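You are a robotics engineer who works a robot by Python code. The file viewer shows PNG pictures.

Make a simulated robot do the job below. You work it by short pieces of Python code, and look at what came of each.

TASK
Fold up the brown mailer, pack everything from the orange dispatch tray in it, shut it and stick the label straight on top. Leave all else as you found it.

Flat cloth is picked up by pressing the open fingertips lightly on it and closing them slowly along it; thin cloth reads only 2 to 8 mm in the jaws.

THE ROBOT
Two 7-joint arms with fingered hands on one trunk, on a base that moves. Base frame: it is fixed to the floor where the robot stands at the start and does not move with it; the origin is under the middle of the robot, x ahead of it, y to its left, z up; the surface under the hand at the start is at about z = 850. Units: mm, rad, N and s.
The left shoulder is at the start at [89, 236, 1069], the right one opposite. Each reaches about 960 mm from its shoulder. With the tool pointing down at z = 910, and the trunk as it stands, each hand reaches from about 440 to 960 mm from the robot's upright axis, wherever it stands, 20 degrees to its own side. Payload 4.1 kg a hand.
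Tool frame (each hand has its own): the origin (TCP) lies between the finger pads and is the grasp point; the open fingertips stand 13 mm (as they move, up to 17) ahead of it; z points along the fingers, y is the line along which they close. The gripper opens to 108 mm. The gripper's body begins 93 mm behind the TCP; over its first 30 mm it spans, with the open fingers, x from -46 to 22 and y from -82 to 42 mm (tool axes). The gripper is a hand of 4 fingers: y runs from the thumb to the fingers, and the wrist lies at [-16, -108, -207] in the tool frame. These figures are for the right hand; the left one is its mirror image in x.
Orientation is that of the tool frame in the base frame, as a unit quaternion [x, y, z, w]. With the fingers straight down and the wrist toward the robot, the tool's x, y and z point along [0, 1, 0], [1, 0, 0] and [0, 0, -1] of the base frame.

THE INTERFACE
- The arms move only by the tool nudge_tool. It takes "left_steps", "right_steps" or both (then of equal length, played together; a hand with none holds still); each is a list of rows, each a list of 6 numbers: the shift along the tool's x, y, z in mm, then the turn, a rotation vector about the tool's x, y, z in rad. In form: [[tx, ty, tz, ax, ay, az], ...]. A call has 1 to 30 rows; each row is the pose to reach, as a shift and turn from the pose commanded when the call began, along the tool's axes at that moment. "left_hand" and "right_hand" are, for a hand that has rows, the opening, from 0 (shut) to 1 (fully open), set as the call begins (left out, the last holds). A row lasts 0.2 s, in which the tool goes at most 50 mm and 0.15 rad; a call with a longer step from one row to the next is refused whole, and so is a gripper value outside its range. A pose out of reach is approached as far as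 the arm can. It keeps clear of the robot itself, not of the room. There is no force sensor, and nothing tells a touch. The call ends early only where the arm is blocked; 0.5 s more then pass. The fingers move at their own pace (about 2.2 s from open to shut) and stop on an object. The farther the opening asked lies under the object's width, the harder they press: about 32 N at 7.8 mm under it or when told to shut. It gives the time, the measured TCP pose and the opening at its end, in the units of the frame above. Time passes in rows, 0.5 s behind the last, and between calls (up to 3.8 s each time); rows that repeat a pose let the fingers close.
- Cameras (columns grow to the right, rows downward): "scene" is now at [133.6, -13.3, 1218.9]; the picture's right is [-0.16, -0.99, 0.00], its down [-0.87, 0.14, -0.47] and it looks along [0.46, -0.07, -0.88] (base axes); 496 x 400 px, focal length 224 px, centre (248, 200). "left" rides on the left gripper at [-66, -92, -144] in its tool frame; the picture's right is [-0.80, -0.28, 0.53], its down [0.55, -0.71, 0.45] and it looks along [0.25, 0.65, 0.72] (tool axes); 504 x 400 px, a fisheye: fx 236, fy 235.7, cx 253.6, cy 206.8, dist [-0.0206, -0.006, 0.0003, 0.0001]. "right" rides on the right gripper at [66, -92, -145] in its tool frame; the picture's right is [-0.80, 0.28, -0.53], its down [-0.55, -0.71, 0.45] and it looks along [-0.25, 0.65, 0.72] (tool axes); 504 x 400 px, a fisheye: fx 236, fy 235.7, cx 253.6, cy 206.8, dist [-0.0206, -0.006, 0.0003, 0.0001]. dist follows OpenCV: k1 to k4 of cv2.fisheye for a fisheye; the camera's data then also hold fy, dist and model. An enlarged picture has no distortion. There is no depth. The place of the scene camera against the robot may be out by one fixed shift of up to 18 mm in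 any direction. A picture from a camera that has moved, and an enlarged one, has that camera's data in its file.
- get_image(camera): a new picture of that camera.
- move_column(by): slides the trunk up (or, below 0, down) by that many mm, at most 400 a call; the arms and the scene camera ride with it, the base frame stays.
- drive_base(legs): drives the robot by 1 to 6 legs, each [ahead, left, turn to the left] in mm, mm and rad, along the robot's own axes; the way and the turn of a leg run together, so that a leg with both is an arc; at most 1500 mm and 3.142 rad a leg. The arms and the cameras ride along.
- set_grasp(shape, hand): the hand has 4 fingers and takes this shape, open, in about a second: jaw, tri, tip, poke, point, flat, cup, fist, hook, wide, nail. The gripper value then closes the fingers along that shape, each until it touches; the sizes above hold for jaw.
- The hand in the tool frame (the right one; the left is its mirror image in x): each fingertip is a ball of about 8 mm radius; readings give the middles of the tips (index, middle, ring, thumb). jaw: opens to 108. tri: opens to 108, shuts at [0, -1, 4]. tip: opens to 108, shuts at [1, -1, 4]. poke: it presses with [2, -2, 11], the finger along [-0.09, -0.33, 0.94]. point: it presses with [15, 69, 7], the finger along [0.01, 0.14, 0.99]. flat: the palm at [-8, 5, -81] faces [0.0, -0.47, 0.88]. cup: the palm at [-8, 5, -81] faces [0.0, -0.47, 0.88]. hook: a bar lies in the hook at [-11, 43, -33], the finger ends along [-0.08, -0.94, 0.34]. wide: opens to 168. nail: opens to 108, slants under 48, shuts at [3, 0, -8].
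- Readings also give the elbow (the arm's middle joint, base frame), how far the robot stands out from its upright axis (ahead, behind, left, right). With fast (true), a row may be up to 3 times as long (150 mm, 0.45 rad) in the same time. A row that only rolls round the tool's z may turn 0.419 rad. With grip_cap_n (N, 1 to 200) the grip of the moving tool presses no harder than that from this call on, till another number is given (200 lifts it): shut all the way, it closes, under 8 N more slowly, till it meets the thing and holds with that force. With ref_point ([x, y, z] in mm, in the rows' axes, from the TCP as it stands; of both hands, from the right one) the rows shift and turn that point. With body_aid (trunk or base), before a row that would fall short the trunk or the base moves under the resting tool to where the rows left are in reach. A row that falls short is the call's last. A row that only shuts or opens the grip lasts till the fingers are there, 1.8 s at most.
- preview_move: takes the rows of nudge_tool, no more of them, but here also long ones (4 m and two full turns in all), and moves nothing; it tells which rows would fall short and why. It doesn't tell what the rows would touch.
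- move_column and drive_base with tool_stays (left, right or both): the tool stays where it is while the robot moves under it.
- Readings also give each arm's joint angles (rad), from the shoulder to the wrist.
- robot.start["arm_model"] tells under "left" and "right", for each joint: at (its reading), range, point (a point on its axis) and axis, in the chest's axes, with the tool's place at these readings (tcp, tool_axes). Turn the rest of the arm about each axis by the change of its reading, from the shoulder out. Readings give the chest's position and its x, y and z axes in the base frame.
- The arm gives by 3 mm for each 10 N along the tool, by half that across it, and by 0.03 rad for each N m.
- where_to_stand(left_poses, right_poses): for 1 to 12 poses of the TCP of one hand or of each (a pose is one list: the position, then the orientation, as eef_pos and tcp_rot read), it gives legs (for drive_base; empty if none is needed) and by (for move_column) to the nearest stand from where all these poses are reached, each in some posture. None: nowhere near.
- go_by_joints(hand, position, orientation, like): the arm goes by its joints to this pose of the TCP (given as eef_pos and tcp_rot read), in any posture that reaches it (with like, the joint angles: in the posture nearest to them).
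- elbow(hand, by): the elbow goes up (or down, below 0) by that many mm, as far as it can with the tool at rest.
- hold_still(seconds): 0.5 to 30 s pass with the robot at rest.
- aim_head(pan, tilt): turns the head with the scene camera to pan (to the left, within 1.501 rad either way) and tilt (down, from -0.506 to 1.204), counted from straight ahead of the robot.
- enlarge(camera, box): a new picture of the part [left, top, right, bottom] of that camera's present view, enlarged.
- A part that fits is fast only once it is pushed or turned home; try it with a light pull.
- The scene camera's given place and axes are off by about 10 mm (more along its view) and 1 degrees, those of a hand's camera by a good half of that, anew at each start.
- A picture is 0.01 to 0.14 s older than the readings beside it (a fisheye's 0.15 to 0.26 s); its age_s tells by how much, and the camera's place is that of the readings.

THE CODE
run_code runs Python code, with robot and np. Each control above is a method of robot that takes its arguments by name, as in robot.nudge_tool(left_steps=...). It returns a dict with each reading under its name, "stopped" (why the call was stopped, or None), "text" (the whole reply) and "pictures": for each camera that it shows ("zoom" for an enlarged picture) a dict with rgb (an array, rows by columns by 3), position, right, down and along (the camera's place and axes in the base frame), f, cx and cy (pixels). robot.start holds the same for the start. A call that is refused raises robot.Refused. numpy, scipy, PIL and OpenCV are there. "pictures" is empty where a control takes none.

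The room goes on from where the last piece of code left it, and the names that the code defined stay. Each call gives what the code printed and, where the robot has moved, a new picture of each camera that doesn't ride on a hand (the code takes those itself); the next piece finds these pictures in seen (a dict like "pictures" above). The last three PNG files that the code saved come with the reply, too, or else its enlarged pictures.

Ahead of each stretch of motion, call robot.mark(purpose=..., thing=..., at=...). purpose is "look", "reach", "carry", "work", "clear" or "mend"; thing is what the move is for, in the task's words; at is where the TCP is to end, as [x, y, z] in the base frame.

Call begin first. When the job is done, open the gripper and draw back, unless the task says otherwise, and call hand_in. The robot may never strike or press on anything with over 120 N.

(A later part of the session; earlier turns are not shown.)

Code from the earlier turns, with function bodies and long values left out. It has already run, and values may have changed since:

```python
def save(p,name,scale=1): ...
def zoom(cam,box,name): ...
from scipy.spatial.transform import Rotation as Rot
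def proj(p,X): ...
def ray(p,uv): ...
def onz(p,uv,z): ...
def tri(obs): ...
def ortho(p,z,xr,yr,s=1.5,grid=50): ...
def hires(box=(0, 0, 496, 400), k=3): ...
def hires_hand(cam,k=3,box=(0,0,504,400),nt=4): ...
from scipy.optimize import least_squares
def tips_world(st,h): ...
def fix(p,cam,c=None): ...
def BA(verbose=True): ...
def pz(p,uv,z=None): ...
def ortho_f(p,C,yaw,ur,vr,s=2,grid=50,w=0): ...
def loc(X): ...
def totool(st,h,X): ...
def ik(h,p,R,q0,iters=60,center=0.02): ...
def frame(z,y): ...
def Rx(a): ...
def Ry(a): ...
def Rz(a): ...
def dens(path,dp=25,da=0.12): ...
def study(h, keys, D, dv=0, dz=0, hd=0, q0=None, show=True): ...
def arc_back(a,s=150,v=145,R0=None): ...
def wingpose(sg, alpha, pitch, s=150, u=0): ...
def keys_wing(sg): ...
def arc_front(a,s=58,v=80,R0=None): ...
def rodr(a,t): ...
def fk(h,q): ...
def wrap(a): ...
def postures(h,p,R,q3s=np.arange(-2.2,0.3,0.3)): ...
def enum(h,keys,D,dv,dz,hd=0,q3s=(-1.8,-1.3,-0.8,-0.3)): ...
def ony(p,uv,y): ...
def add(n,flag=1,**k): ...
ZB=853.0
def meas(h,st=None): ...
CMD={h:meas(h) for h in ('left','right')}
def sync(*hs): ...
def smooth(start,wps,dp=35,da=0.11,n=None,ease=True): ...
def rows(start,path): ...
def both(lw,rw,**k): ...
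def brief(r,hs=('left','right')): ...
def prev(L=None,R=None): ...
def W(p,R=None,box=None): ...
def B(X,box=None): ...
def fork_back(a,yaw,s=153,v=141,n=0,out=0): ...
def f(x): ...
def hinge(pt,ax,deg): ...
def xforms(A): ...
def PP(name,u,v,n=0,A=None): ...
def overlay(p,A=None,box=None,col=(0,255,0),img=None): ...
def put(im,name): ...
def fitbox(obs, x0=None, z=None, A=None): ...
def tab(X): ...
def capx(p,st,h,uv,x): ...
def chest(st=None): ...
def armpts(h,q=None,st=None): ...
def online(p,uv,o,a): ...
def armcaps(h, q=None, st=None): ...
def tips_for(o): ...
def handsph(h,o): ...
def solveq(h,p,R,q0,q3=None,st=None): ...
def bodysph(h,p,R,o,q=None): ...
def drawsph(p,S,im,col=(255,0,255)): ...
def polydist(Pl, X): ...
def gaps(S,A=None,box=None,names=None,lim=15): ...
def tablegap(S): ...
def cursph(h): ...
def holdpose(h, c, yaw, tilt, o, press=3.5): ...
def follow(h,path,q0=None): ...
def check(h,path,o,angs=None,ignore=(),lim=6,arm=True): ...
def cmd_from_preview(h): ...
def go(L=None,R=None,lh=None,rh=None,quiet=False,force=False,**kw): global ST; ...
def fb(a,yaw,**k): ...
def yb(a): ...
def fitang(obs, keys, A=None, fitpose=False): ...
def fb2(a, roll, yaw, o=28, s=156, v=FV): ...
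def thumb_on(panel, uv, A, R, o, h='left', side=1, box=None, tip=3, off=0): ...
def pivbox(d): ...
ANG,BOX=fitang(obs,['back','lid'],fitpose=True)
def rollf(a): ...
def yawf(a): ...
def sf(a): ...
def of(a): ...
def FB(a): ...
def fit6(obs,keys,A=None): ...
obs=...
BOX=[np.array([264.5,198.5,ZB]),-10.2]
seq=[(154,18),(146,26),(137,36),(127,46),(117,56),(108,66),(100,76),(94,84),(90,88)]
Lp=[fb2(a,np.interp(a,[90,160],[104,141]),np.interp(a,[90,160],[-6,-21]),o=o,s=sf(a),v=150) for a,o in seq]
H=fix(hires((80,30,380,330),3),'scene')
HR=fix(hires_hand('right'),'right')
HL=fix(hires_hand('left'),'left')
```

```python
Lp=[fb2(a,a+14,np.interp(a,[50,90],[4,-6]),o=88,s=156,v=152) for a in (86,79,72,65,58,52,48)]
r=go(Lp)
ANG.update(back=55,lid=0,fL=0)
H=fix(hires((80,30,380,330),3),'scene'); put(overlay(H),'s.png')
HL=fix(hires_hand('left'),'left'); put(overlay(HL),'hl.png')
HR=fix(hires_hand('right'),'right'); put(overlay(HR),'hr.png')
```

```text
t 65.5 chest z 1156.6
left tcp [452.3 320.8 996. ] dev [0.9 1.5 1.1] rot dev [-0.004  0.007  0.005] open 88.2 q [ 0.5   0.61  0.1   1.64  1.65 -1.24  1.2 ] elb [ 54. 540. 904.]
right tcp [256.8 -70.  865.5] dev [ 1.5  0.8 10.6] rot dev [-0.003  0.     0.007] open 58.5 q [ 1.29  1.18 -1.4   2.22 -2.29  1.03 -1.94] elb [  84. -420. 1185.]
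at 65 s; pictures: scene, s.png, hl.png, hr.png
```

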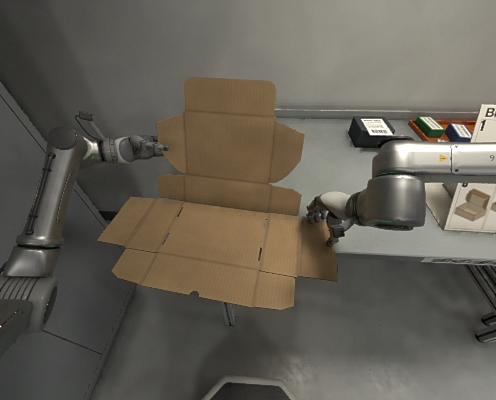

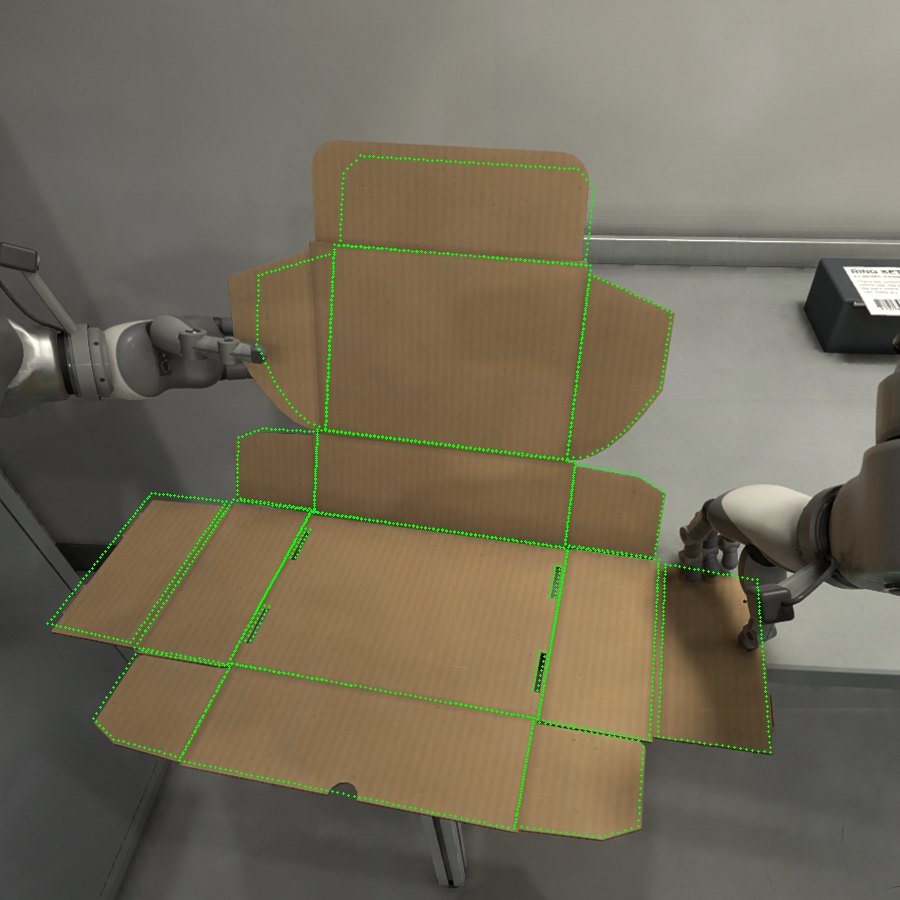

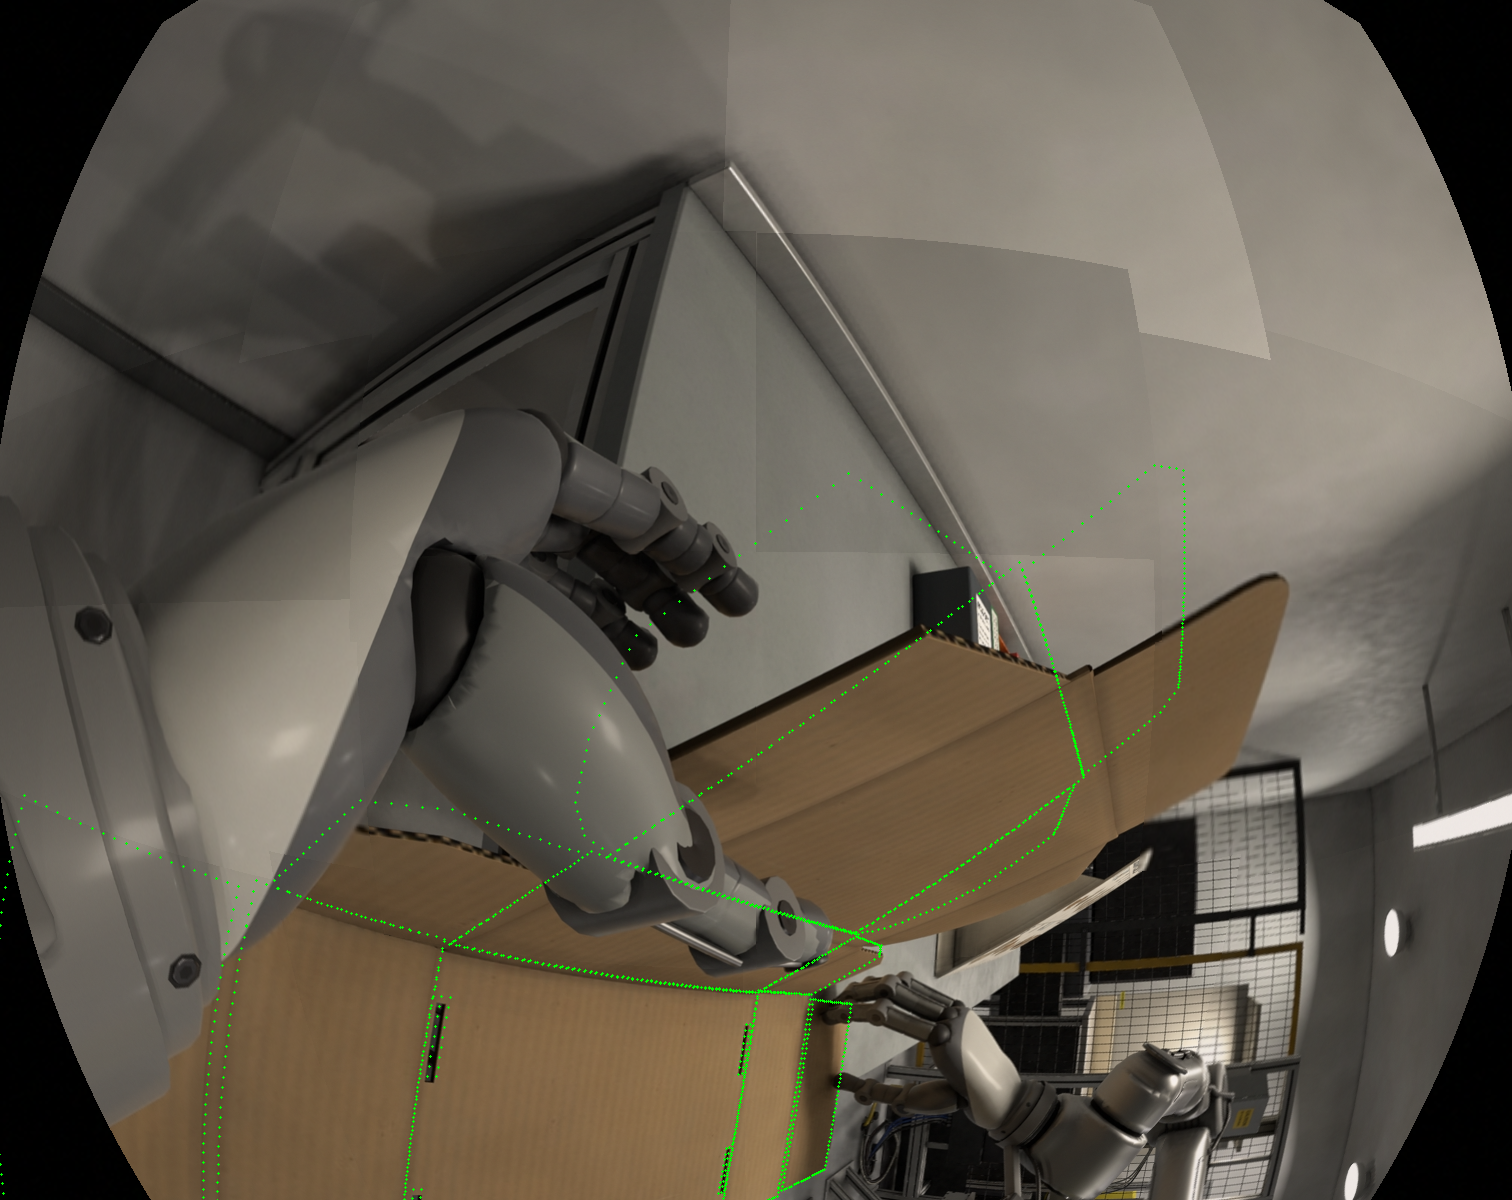

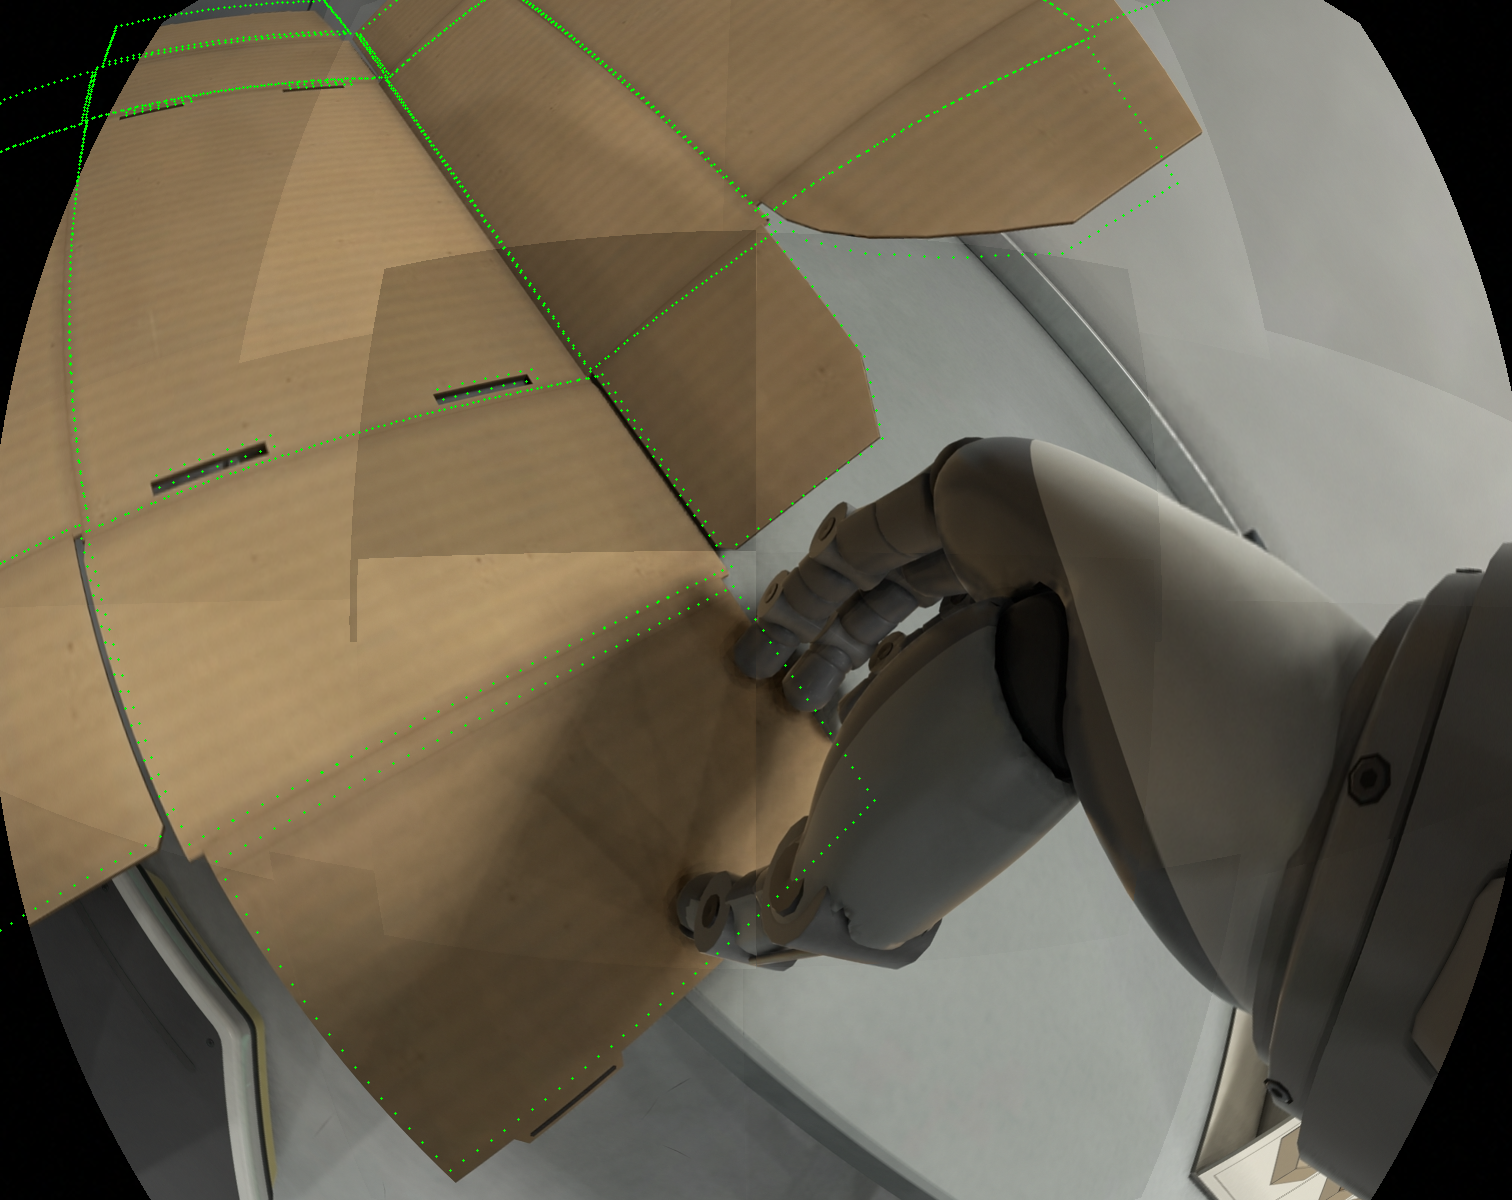

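```python
obs=[(HR,'base',(46,-122),(482,389)),(HR,'base',(-46,-122),(209,469)),(HR,'base',(46,122),(313,89)),(H,'eFR',(-151.5,-207.5),(640,828)),(H,'front',(-169,-125),(518,830)),(H,'front',(-169,125),(181,762)),
(HR,'eBR',(151.5,-207.5),(880,437)),(HR,'fR',(243,-190.5),(1074,222)),(HR,'fR',(306.5,-190.5),(1202,132)),(H,'lid',(339,117),(310,242)),(H,'fL',(306.5,190.5),(229,276)),(H,'lid',(339,-117),(587,264)),
(HL,'lid',(339,117),(1088,668)),(HL,'fL',(306.5,190.5),(923,628)),(HL,'eBL',(151.5,207.5),(358,828))]
ANG,BOX=fit6(obs,['back','lid','fL'],dict(ANG,back=57,lid=10,fL=8))
def wingR(sg,pitch):
    p=np.radians(pitch); return frame([0,-sg*np.cos(p),-np.sin(p)],[0,-sg*np.sin(p),np.cos(p)])
def on_outer(panel,uv,A,R,o,h='left',tips=(0,1,2),ref=0,off=0):
    # the leading fingertip touches the panel's outer face; fingertip 'ref' lies over uv
    T=xforms(A)[panel]; tp=tips_for(o)*([-1,1,1] if h=='left' else 1); nrm=T[:3,2]
    c=(T@[uv[0],uv[1],0,1])[:3]-R@tp[ref]
    d=max((c+R@tp[i]-T[:3,3])@nrm for i in tips)
    return W(c-nrm*(d+9.8+off),R)
def slerp(R0,R1,t): return Rot.from_rotvec(Rot.from_matrix(R1@R0.T).as_rotvec()*t).as_matrix()@R0
def fkR(roll,yaw): return Ry(-roll)@Rz(yaw)@frame([0,-1,0],[0,0,-1])
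Ra=fkR(100,-8); Rb=wingR(1,75)@Ry(-32)
print('turn',np.degrees(Rot.from_matrix(Rb@Ra.T).magnitude()))
plan=[(60,150,152,fkR(70,2),90),(70,150,150,fkR(78,0),95),(80,148,148,fkR(86,-3),100),(90,146,148,fkR(93,-6),105),(98,144,150,Ra,108)]
for t in np.linspace(0,1,13)[1:]: plan.append((98+14*t,144-14*t,150+12*np.sin(np.pi*t)-22*t,slerp(Ra,Rb,t),108))
def mkA(a): return dict(ANG,back=a,lid=0,fL=0)
Lp=[on_outer('back',(87+s,v),mkA(a),R,o) for a,s,v,R,o in plan]
for (a,s,v,R,o),p in zip(plan,Lp): print(round(a),gaps(bodysph('left',*p,o),mkA(a),lim=4),B(p[0]+p[1]@(tips_for(o)[3]*[-1,1,1])).round())
check('left',Lp,[x[4] for x in plan],[mkA(x[0]) for x in plan],ignore=['fL','lid'])
```

```text
{'back': 61.7, 'lid': 5.1, 'fL': 8.0} xy [261.8 197.4] yaw -10.2 dz,pitch,roll [-0.4  0.4 -0.5] res [ 3.  0.  0. -2.  3.  1.  1.  2. -2.  2. -1.  3.  1. -1. -2.  1.  0.  0.  3.  1.  2.  2.  0. -1.  0.  1.  1. -0. -2.  0.]
turn 90.35279867754151
60 {'fL': (-4.5, 5)} [ 65. 153. 147.]
70 {'fL': (-7.1, 6)} [ 35. 151. 145.]
80 {'fL': (-9.5, 6)} [  5. 150. 136.]
90 {'fL': (-10.8, 5)} [-23. 151. 123.]
98 {'fL': (-9.6, 4)} [-43. 154. 106.]
99 {'fL': (-9.6, 5)} [-42. 169.  98.]
100 {'fL': (-6.1, 5)} [-39. 185.  92.]
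102 {'fL': (-2.5, 5)} [-35. 199.  86.]
103 {'fL': (-0.0, 0)} [-28. 212.  81.]
104 {'fL': (0.0, 0)} [-21. 224.  77.]
105 {'fL': (0.0, 0)} [-11. 234.  75.]
106 {'fL': (0.0, 0)} [ -1. 241.  73.]
107 {'fL': (0.0, 0)} [ 11. 247.  73.]
108 {'fL': (-0.0, 0)} [ 23. 250.  74.]
110 {'fL': (0.0, 0)} [ 35. 250.  77.]
111 {'fL': (0.0, 0)} [ 48. 249.  80.]
112 {'fL': (-0.0, 0)} [ 61. 245.  84.]
left 17 rows; tight: {} | q end [ 1.18  0.95 -0.96  1.09  2.46 -1.86 -1.03] elbow y 537.0 604.0
at 65 s; pictures: none, as the robot has not moved
```

```python
def Rq(pitch,tau): return wingR(1,pitch)@Ry(-tau)
plan2=[(114,122,110,Rq(77,30),108),(117,110,85,Rq(80,27),108),(120,96,60,Rq(83,23),108),(123,82,36,Rq(86,19),108),(127,71,15,Rq(89,15),108),(133,67,2,Rq(91,10),108),
(141,66,-2,Rq(93,5),108),(150,66,-4,Rq(95,2),108),(159,66,-5,Rq(96,0),108),(167,66,-5,Rq(96,0),108),(173,66,-5,Rq(96,0),108),(177,66,-5,Rq(96,0),108)]
Lp2=[on_outer('back',(87+s,v),mkA(a),R,o) for a,s,v,R,o in plan2]
qs=check('left',Lp+Lp2,108,[mkA(x[0]) for x in plan+plan2],ignore=['fL','lid','back'])
for (a,s,v,R,o),p,(q,e) in zip(plan2,Lp2,qs[len(Lp):]):
    S=bodysph('left',*p,o,q); print(round(a),gaps(S[3:],mkA(a),lim=14),q.round(2))
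print(max(np.linalg.norm(b[0]-a[0]) for a,b in zip([CMD['left']]+Lp+Lp2,Lp+Lp2)),max(Rot.from_matrix(b[1]@a[1].T).magnitude() for a,b in zip([CMD['left']]+Lp+Lp2,Lp+Lp2)))
prev(L=Lp+Lp2)
```

```text
left 29 rows; tight: {'eBL': (2.5, 36, 19), 'table': (5.0, 0, 28), 'base': (3.5, 0, 28)} | q end [ 1.05  1.05 -1.04  2.04  1.71 -1.14 -0.61] elbow y 537.0 604.0
114 {'lid': (9.8, 0), 'fL': (9.8, 0)} [ 1.16  0.96 -0.94  1.2   2.41 -1.78 -0.99]
117 {'lid': (9.9, 0), 'eBL': (5.8, 33)} [ 1.13  0.97 -0.92  1.33  2.34 -1.68 -0.93]
120 {'back': (11.6, 9), 'lid': (9.9, 0), 'eBL': (2.5, 33)} [ 1.11  0.97 -0.91  1.46  2.26 -1.58 -0.88]
123 {'back': (11.6, 0), 'lid': (9.9, 0), 'eBL': (5.5, 33)} [ 1.11  0.96 -0.92  1.56  2.16 -1.49 -0.82]
127 {'back': (10.1, 0), 'lid': (10.3, 0), 'eBL': (8.9, 33)} [ 1.12  0.96 -0.96  1.66  2.08 -1.39 -0.77]
133 {'back': (10.3, 0), 'lid': (11.6, 0), 'eBL': (11.4, 33)} [ 1.11  0.98 -0.97  1.78  1.99 -1.31 -0.72]
141 {'back': (10.8, 9), 'lid': (12.6, 0)} [ 1.1   1.02 -0.99  1.89  1.89 -1.23 -0.68]
150 {'back': (9.1, 9), 'lid': (14.0, 0)} [ 1.09  1.04 -1.01  1.97  1.81 -1.19 -0.63]
159 {'back': (7.0, 9)} [ 1.08  1.05 -1.02  2.03  1.75 -1.16 -0.61]
167 {'back': (4.5, 9)} [ 1.06  1.05 -1.03  2.04  1.74 -1.15 -0.61]
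173 {'base': (8.3, 9), 'back': (2.5, 9)} [ 1.05  1.05 -1.04  2.04  1.72 -1.14 -0.61]
177 {'base': (3.7, 9), 'back': (1.2, 9)} [ 1.05  1.05 -1.04  2.04  1.71 -1.14 -0.61]
48.78692904911822 0.1491060561752029
every row is in reach
left fingertips at the last pose, as now bent (base frame): [[283.0, 200.0, 868.0], [302.0, 195.0, 868.0], [320.0, 192.0, 872.0], [316.0, 298.0, 879.0]]
at 65 s; pictures: scene
```

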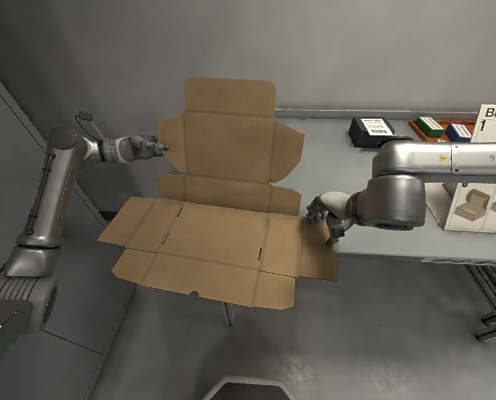

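```python
robot.mark(purpose='work',thing="brown mailer's back wall",at=Lp2[-1][0].tolist())
c0=CMD['right']
L1=dens([CMD['left']]+Lp+Lp2[:2],dp=45,da=0.149)[1:]
r=go(L1,[(c0[0]+[0,0,-1.5],c0[1]),(c0[0]+[0,0,-3],c0[1])],lh=1.0)
ANG.update(back=112,lid=10,fL=8)
H=fix(hires((80,30,380,330),3),'scene'); put(overlay(H),'s.png')
HR=fix(hires_hand('right'),'right'); put(overlay(HR),'hr.png')
```

```text
t 70.2 chest z 1156.2
left tcp [341.6 331.7 944.4] dev [-0.3  0.6  0.9] rot dev [-0.002  0.     0.003] open 105.5 q [ 0.99  0.89 -0.63  1.37  2.19 -1.81 -0.81] elb [ 148.  566. 1071.]
right tcp [257.  -69.8 865.1] dev [ 1.7  1.  13.2] rot dev [-0.004 -0.004  0.007] open 57.9 q [ 1.29  1.18 -1.4   2.22 -2.3   1.03 -1.93] elb [  86. -421. 1184.]
at 70 s; pictures: scene, s.png, hr.png
```

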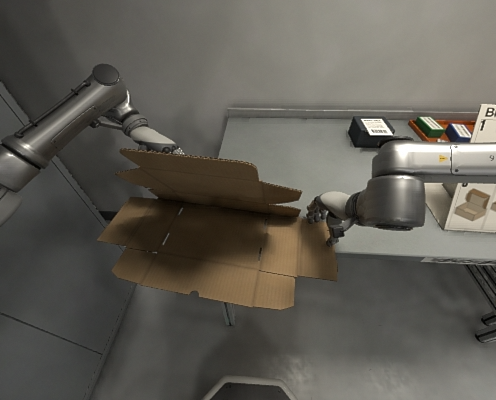

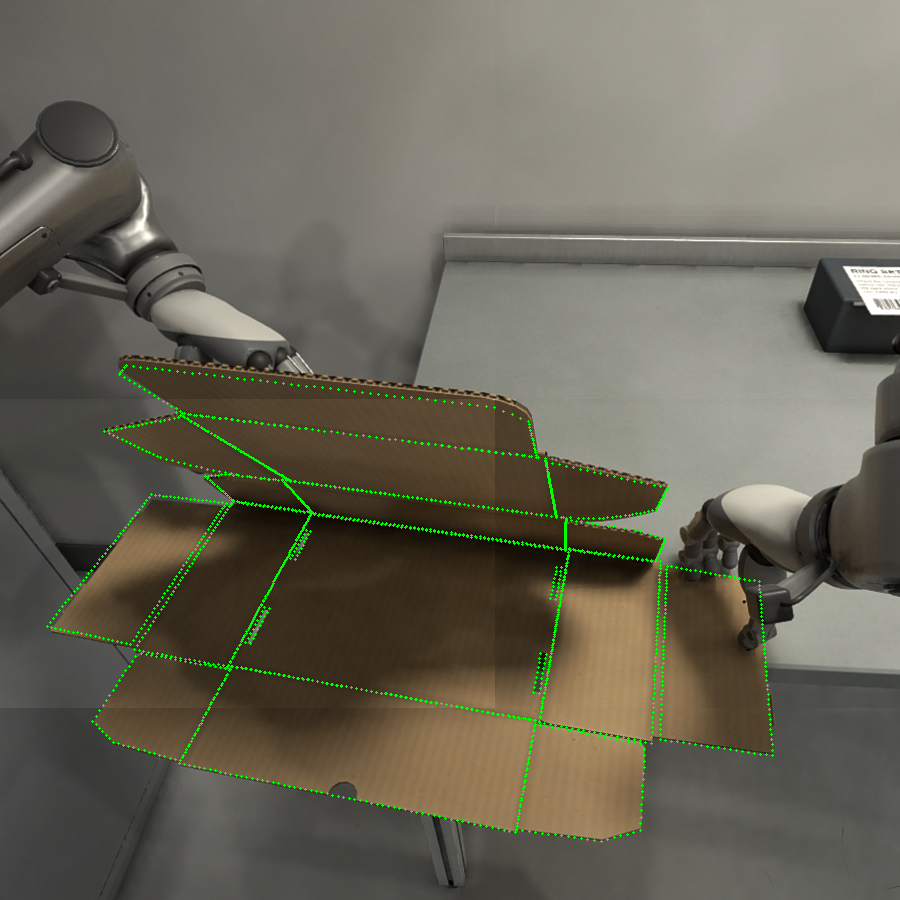

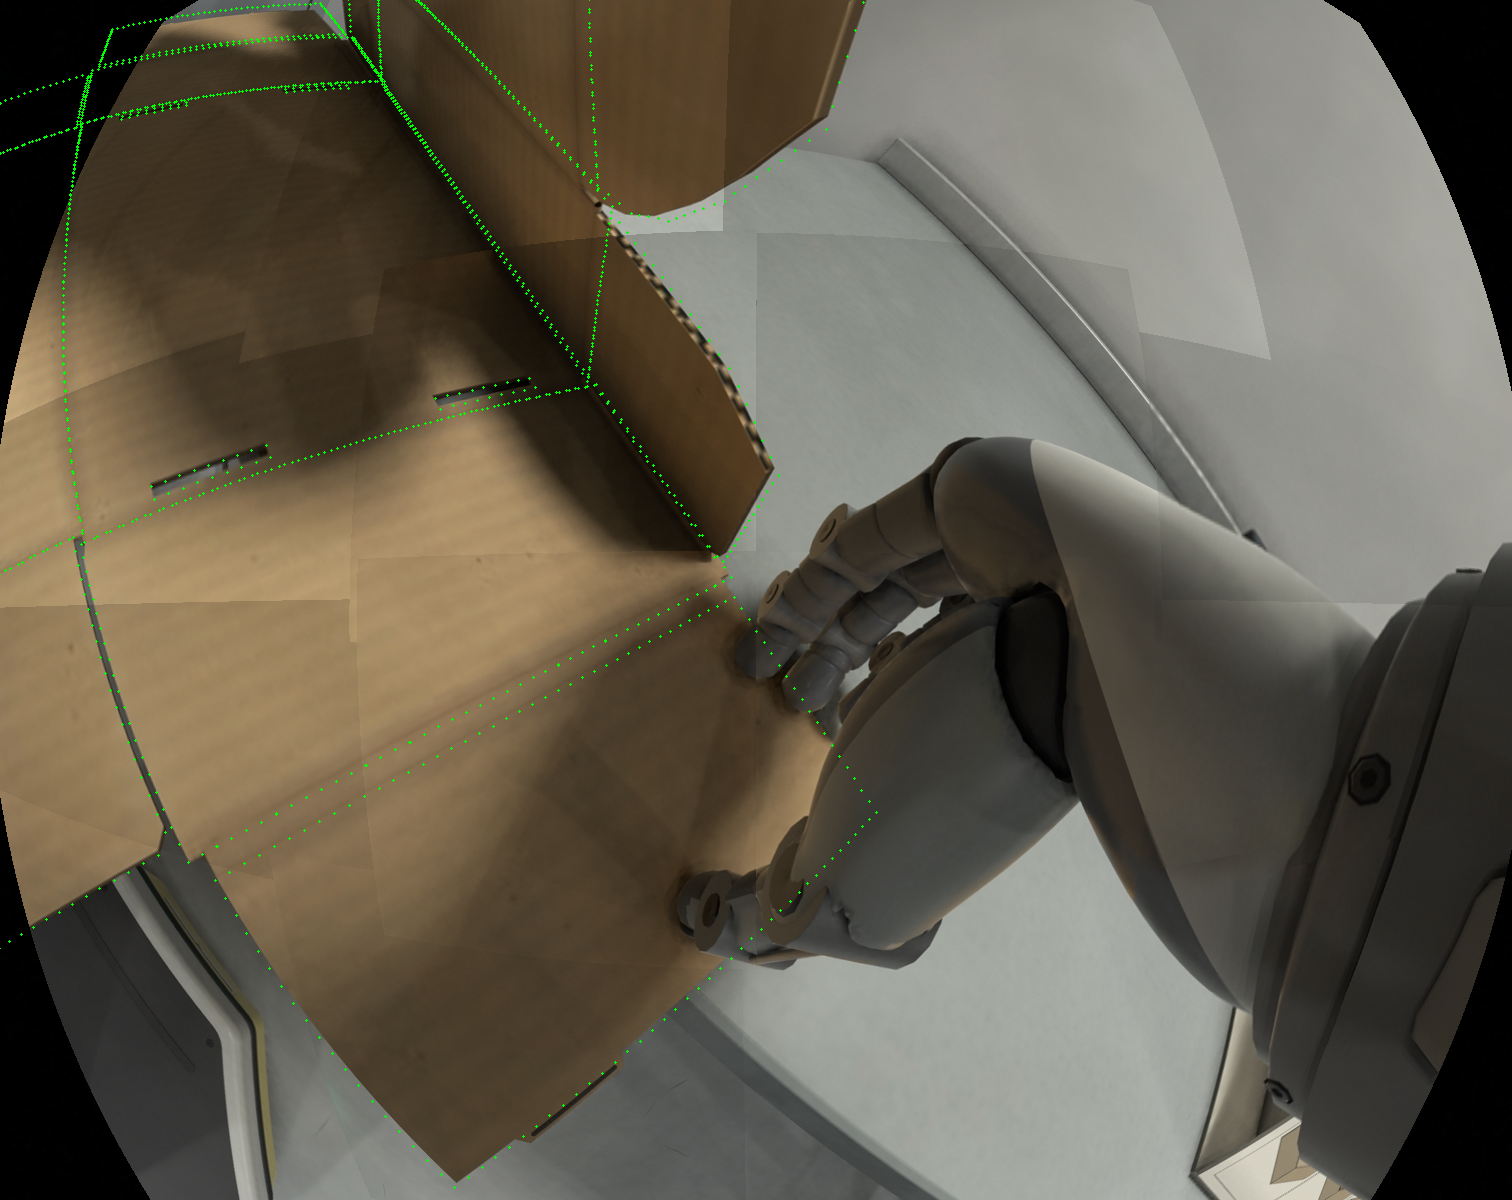

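```python
r=go(dens([CMD['left']]+Lp2[2:10],dp=45,da=0.149)[1:])
ANG.update(back=167,lid=5,fL=8)
H=fix(hires((60,80,380,380),3),'scene'); put(overlay(H),'s.png')
HR=fix(hires_hand('right'),'right'); put(overlay(HR),'hr.png')
HL=fix(hires_hand('left'),'left'); put(overlay(HL),'hl.png')
```

```text
t 72.3 chest z 1157.6
left tcp [308.6 243.6 904.3] dev [ 3.7 -2.9 17.6] rot dev [-0.071 -0.006  0.023] open 104.0 q [ 0.87  0.96 -0.71  2.04  1.68 -1.33 -0.59] elb [ 118.  596. 1049.]
right tcp [255.7 -70.2 866.6] dev [ 0.4  0.6 14.7] rot dev [-0.001  0.003  0.001] open 55.6 q [ 1.29  1.19 -1.4   2.21 -2.28  1.03 -1.94] elb [  81. -424. 1186.]
at 74 s; pictures: scene, s.png, hr.png, hl.png
```

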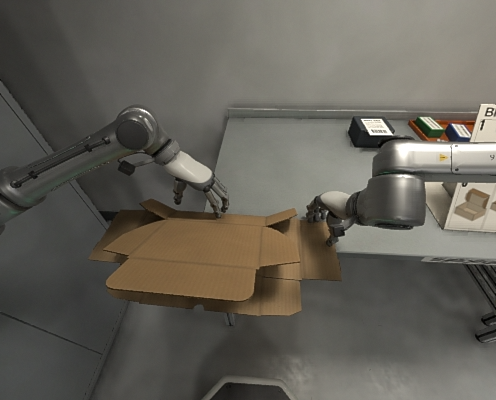

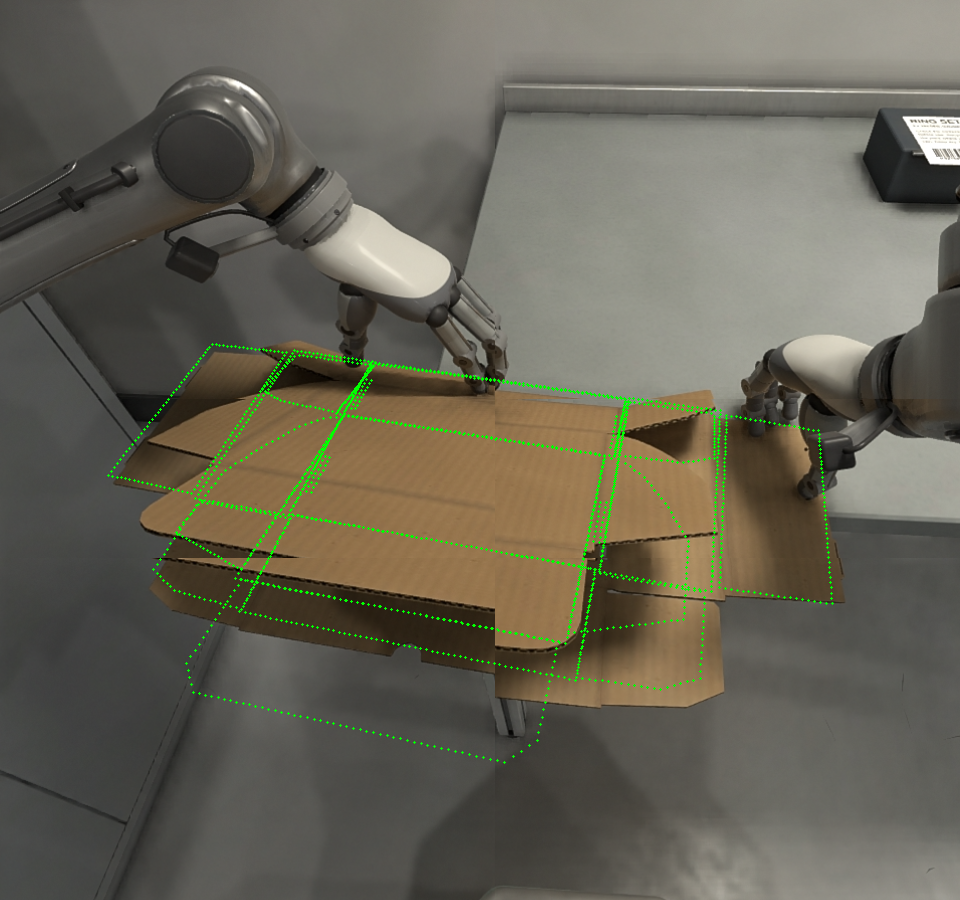

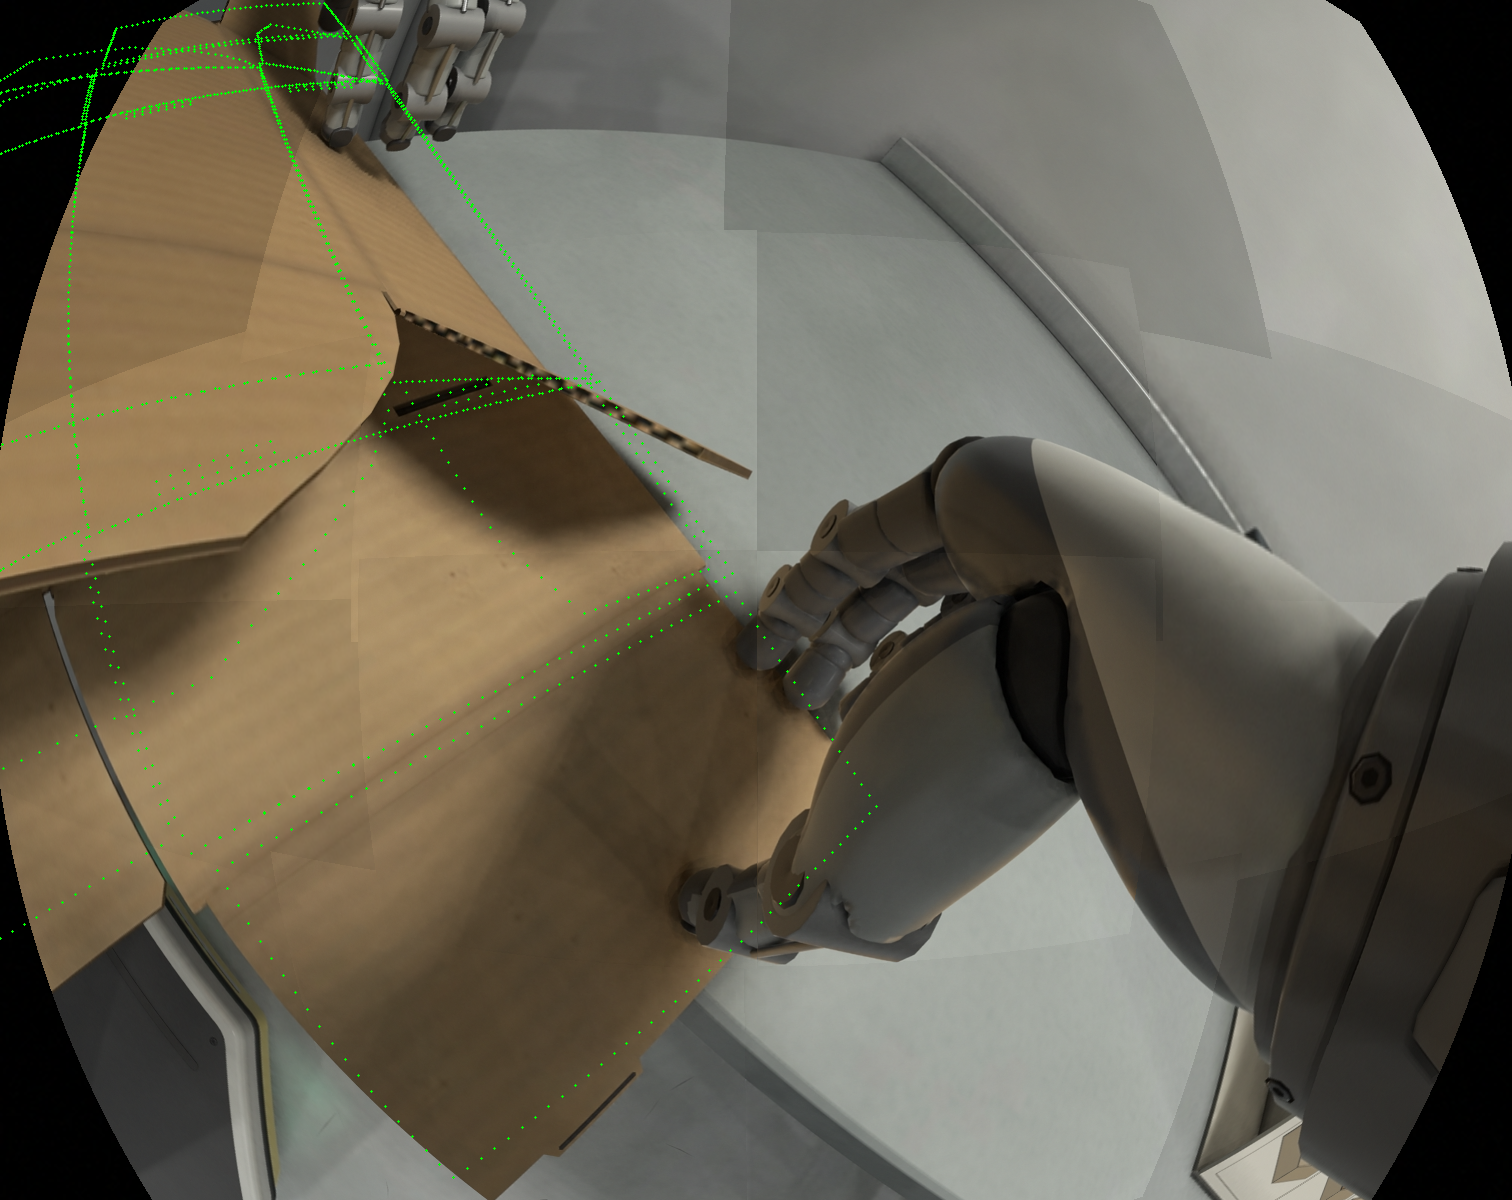

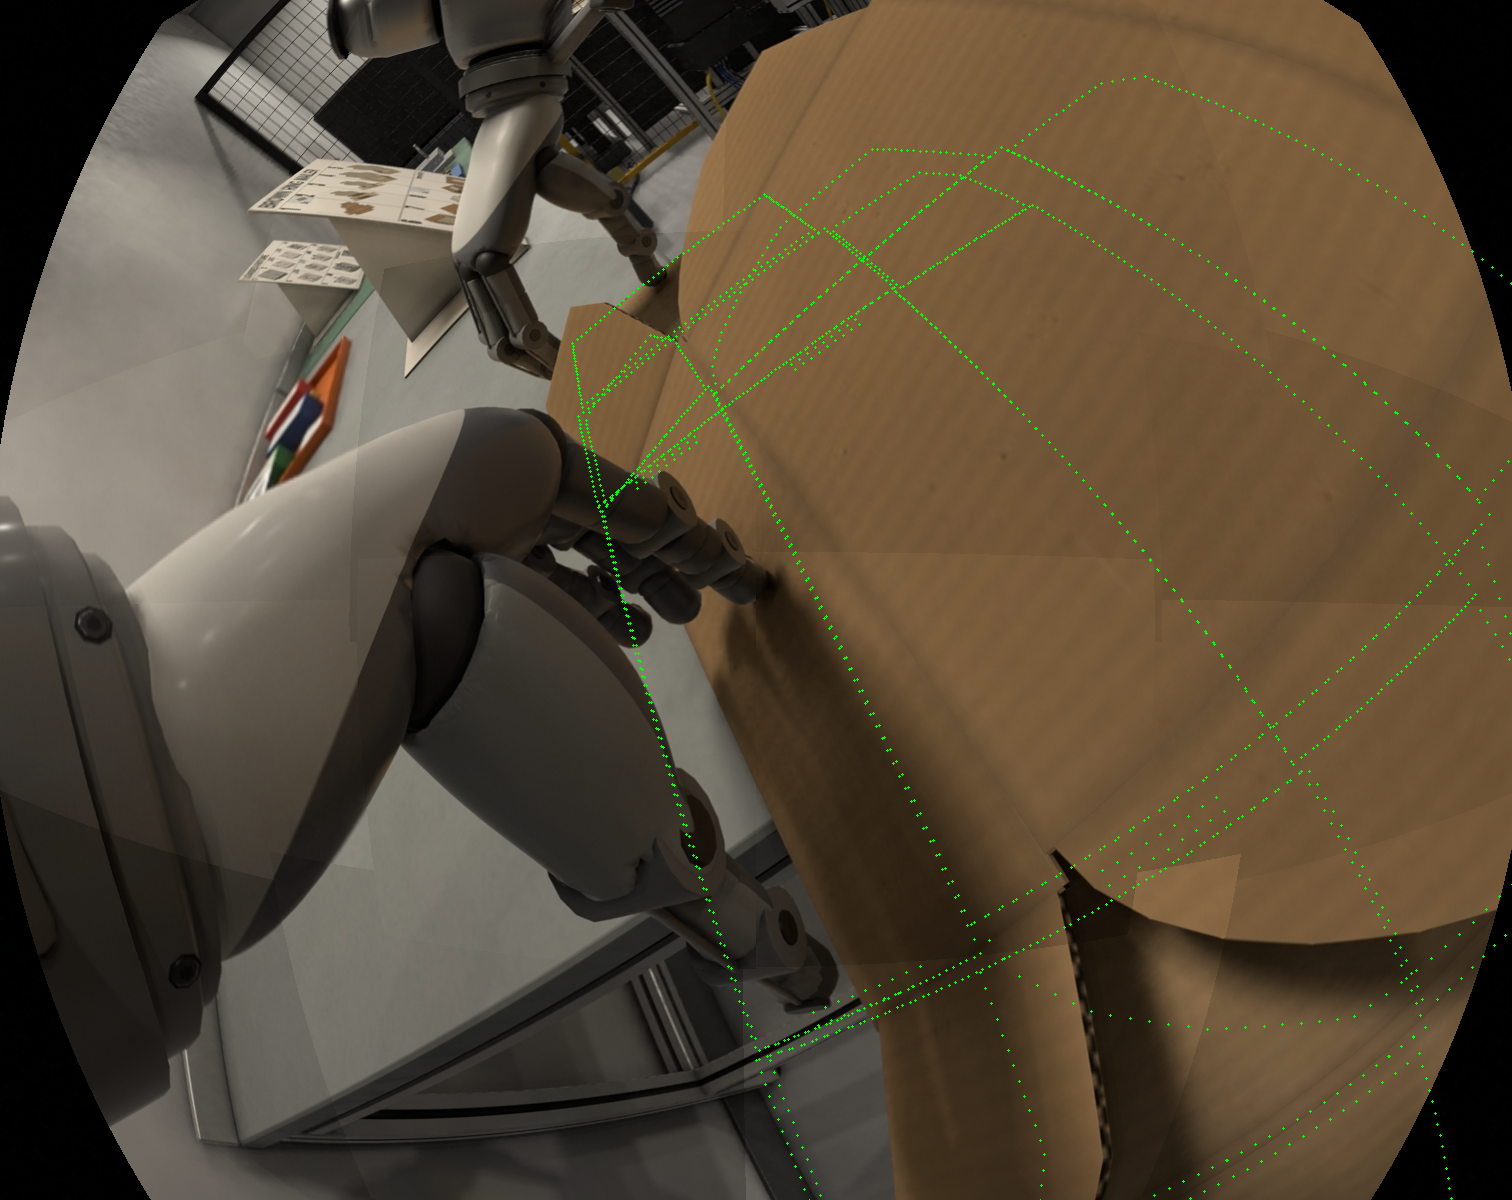

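```python
robot.mark(purpose='mend',thing="brown mailer's back wall",at=(meas('left')[0]+[6,0,6]).tolist())
p,R=CMD['left']; pm=meas('left')[0]
r=go([(0.5*(p+pm),R),(pm+[0,0,3],R),(pm+[6,0,8],R)])
H=fix(hires((60,80,380,380),3),'scene'); save(H,'s.png')
HR=fix(hires_hand('right'),'right'); save(HR,'hr.png')
HL=fix(hires_hand('left'),'left'); save(HL,'hl.png')
```

```text
t 75.5 chest z 1155.2
left tcp [312.1 242.9 913.9] dev [-2.5 -0.7  1.6] rot dev [-0.004  0.004  0.001] open 103.4 q [ 0.93  0.94 -0.73  2.02  1.68 -1.4  -0.56] elb [ 130.  587. 1064.]
right tcp [256.1 -68.9 865.8] dev [ 0.8  1.9 13.9] rot dev [-0.001  0.001  0.011] open 58.5 q [ 1.29  1.19 -1.4   2.22 -2.28  1.03 -1.94] elb [  81. -424. 1186.]
at 75 s; pictures: scene, s.png, hr.png, hl.png
```

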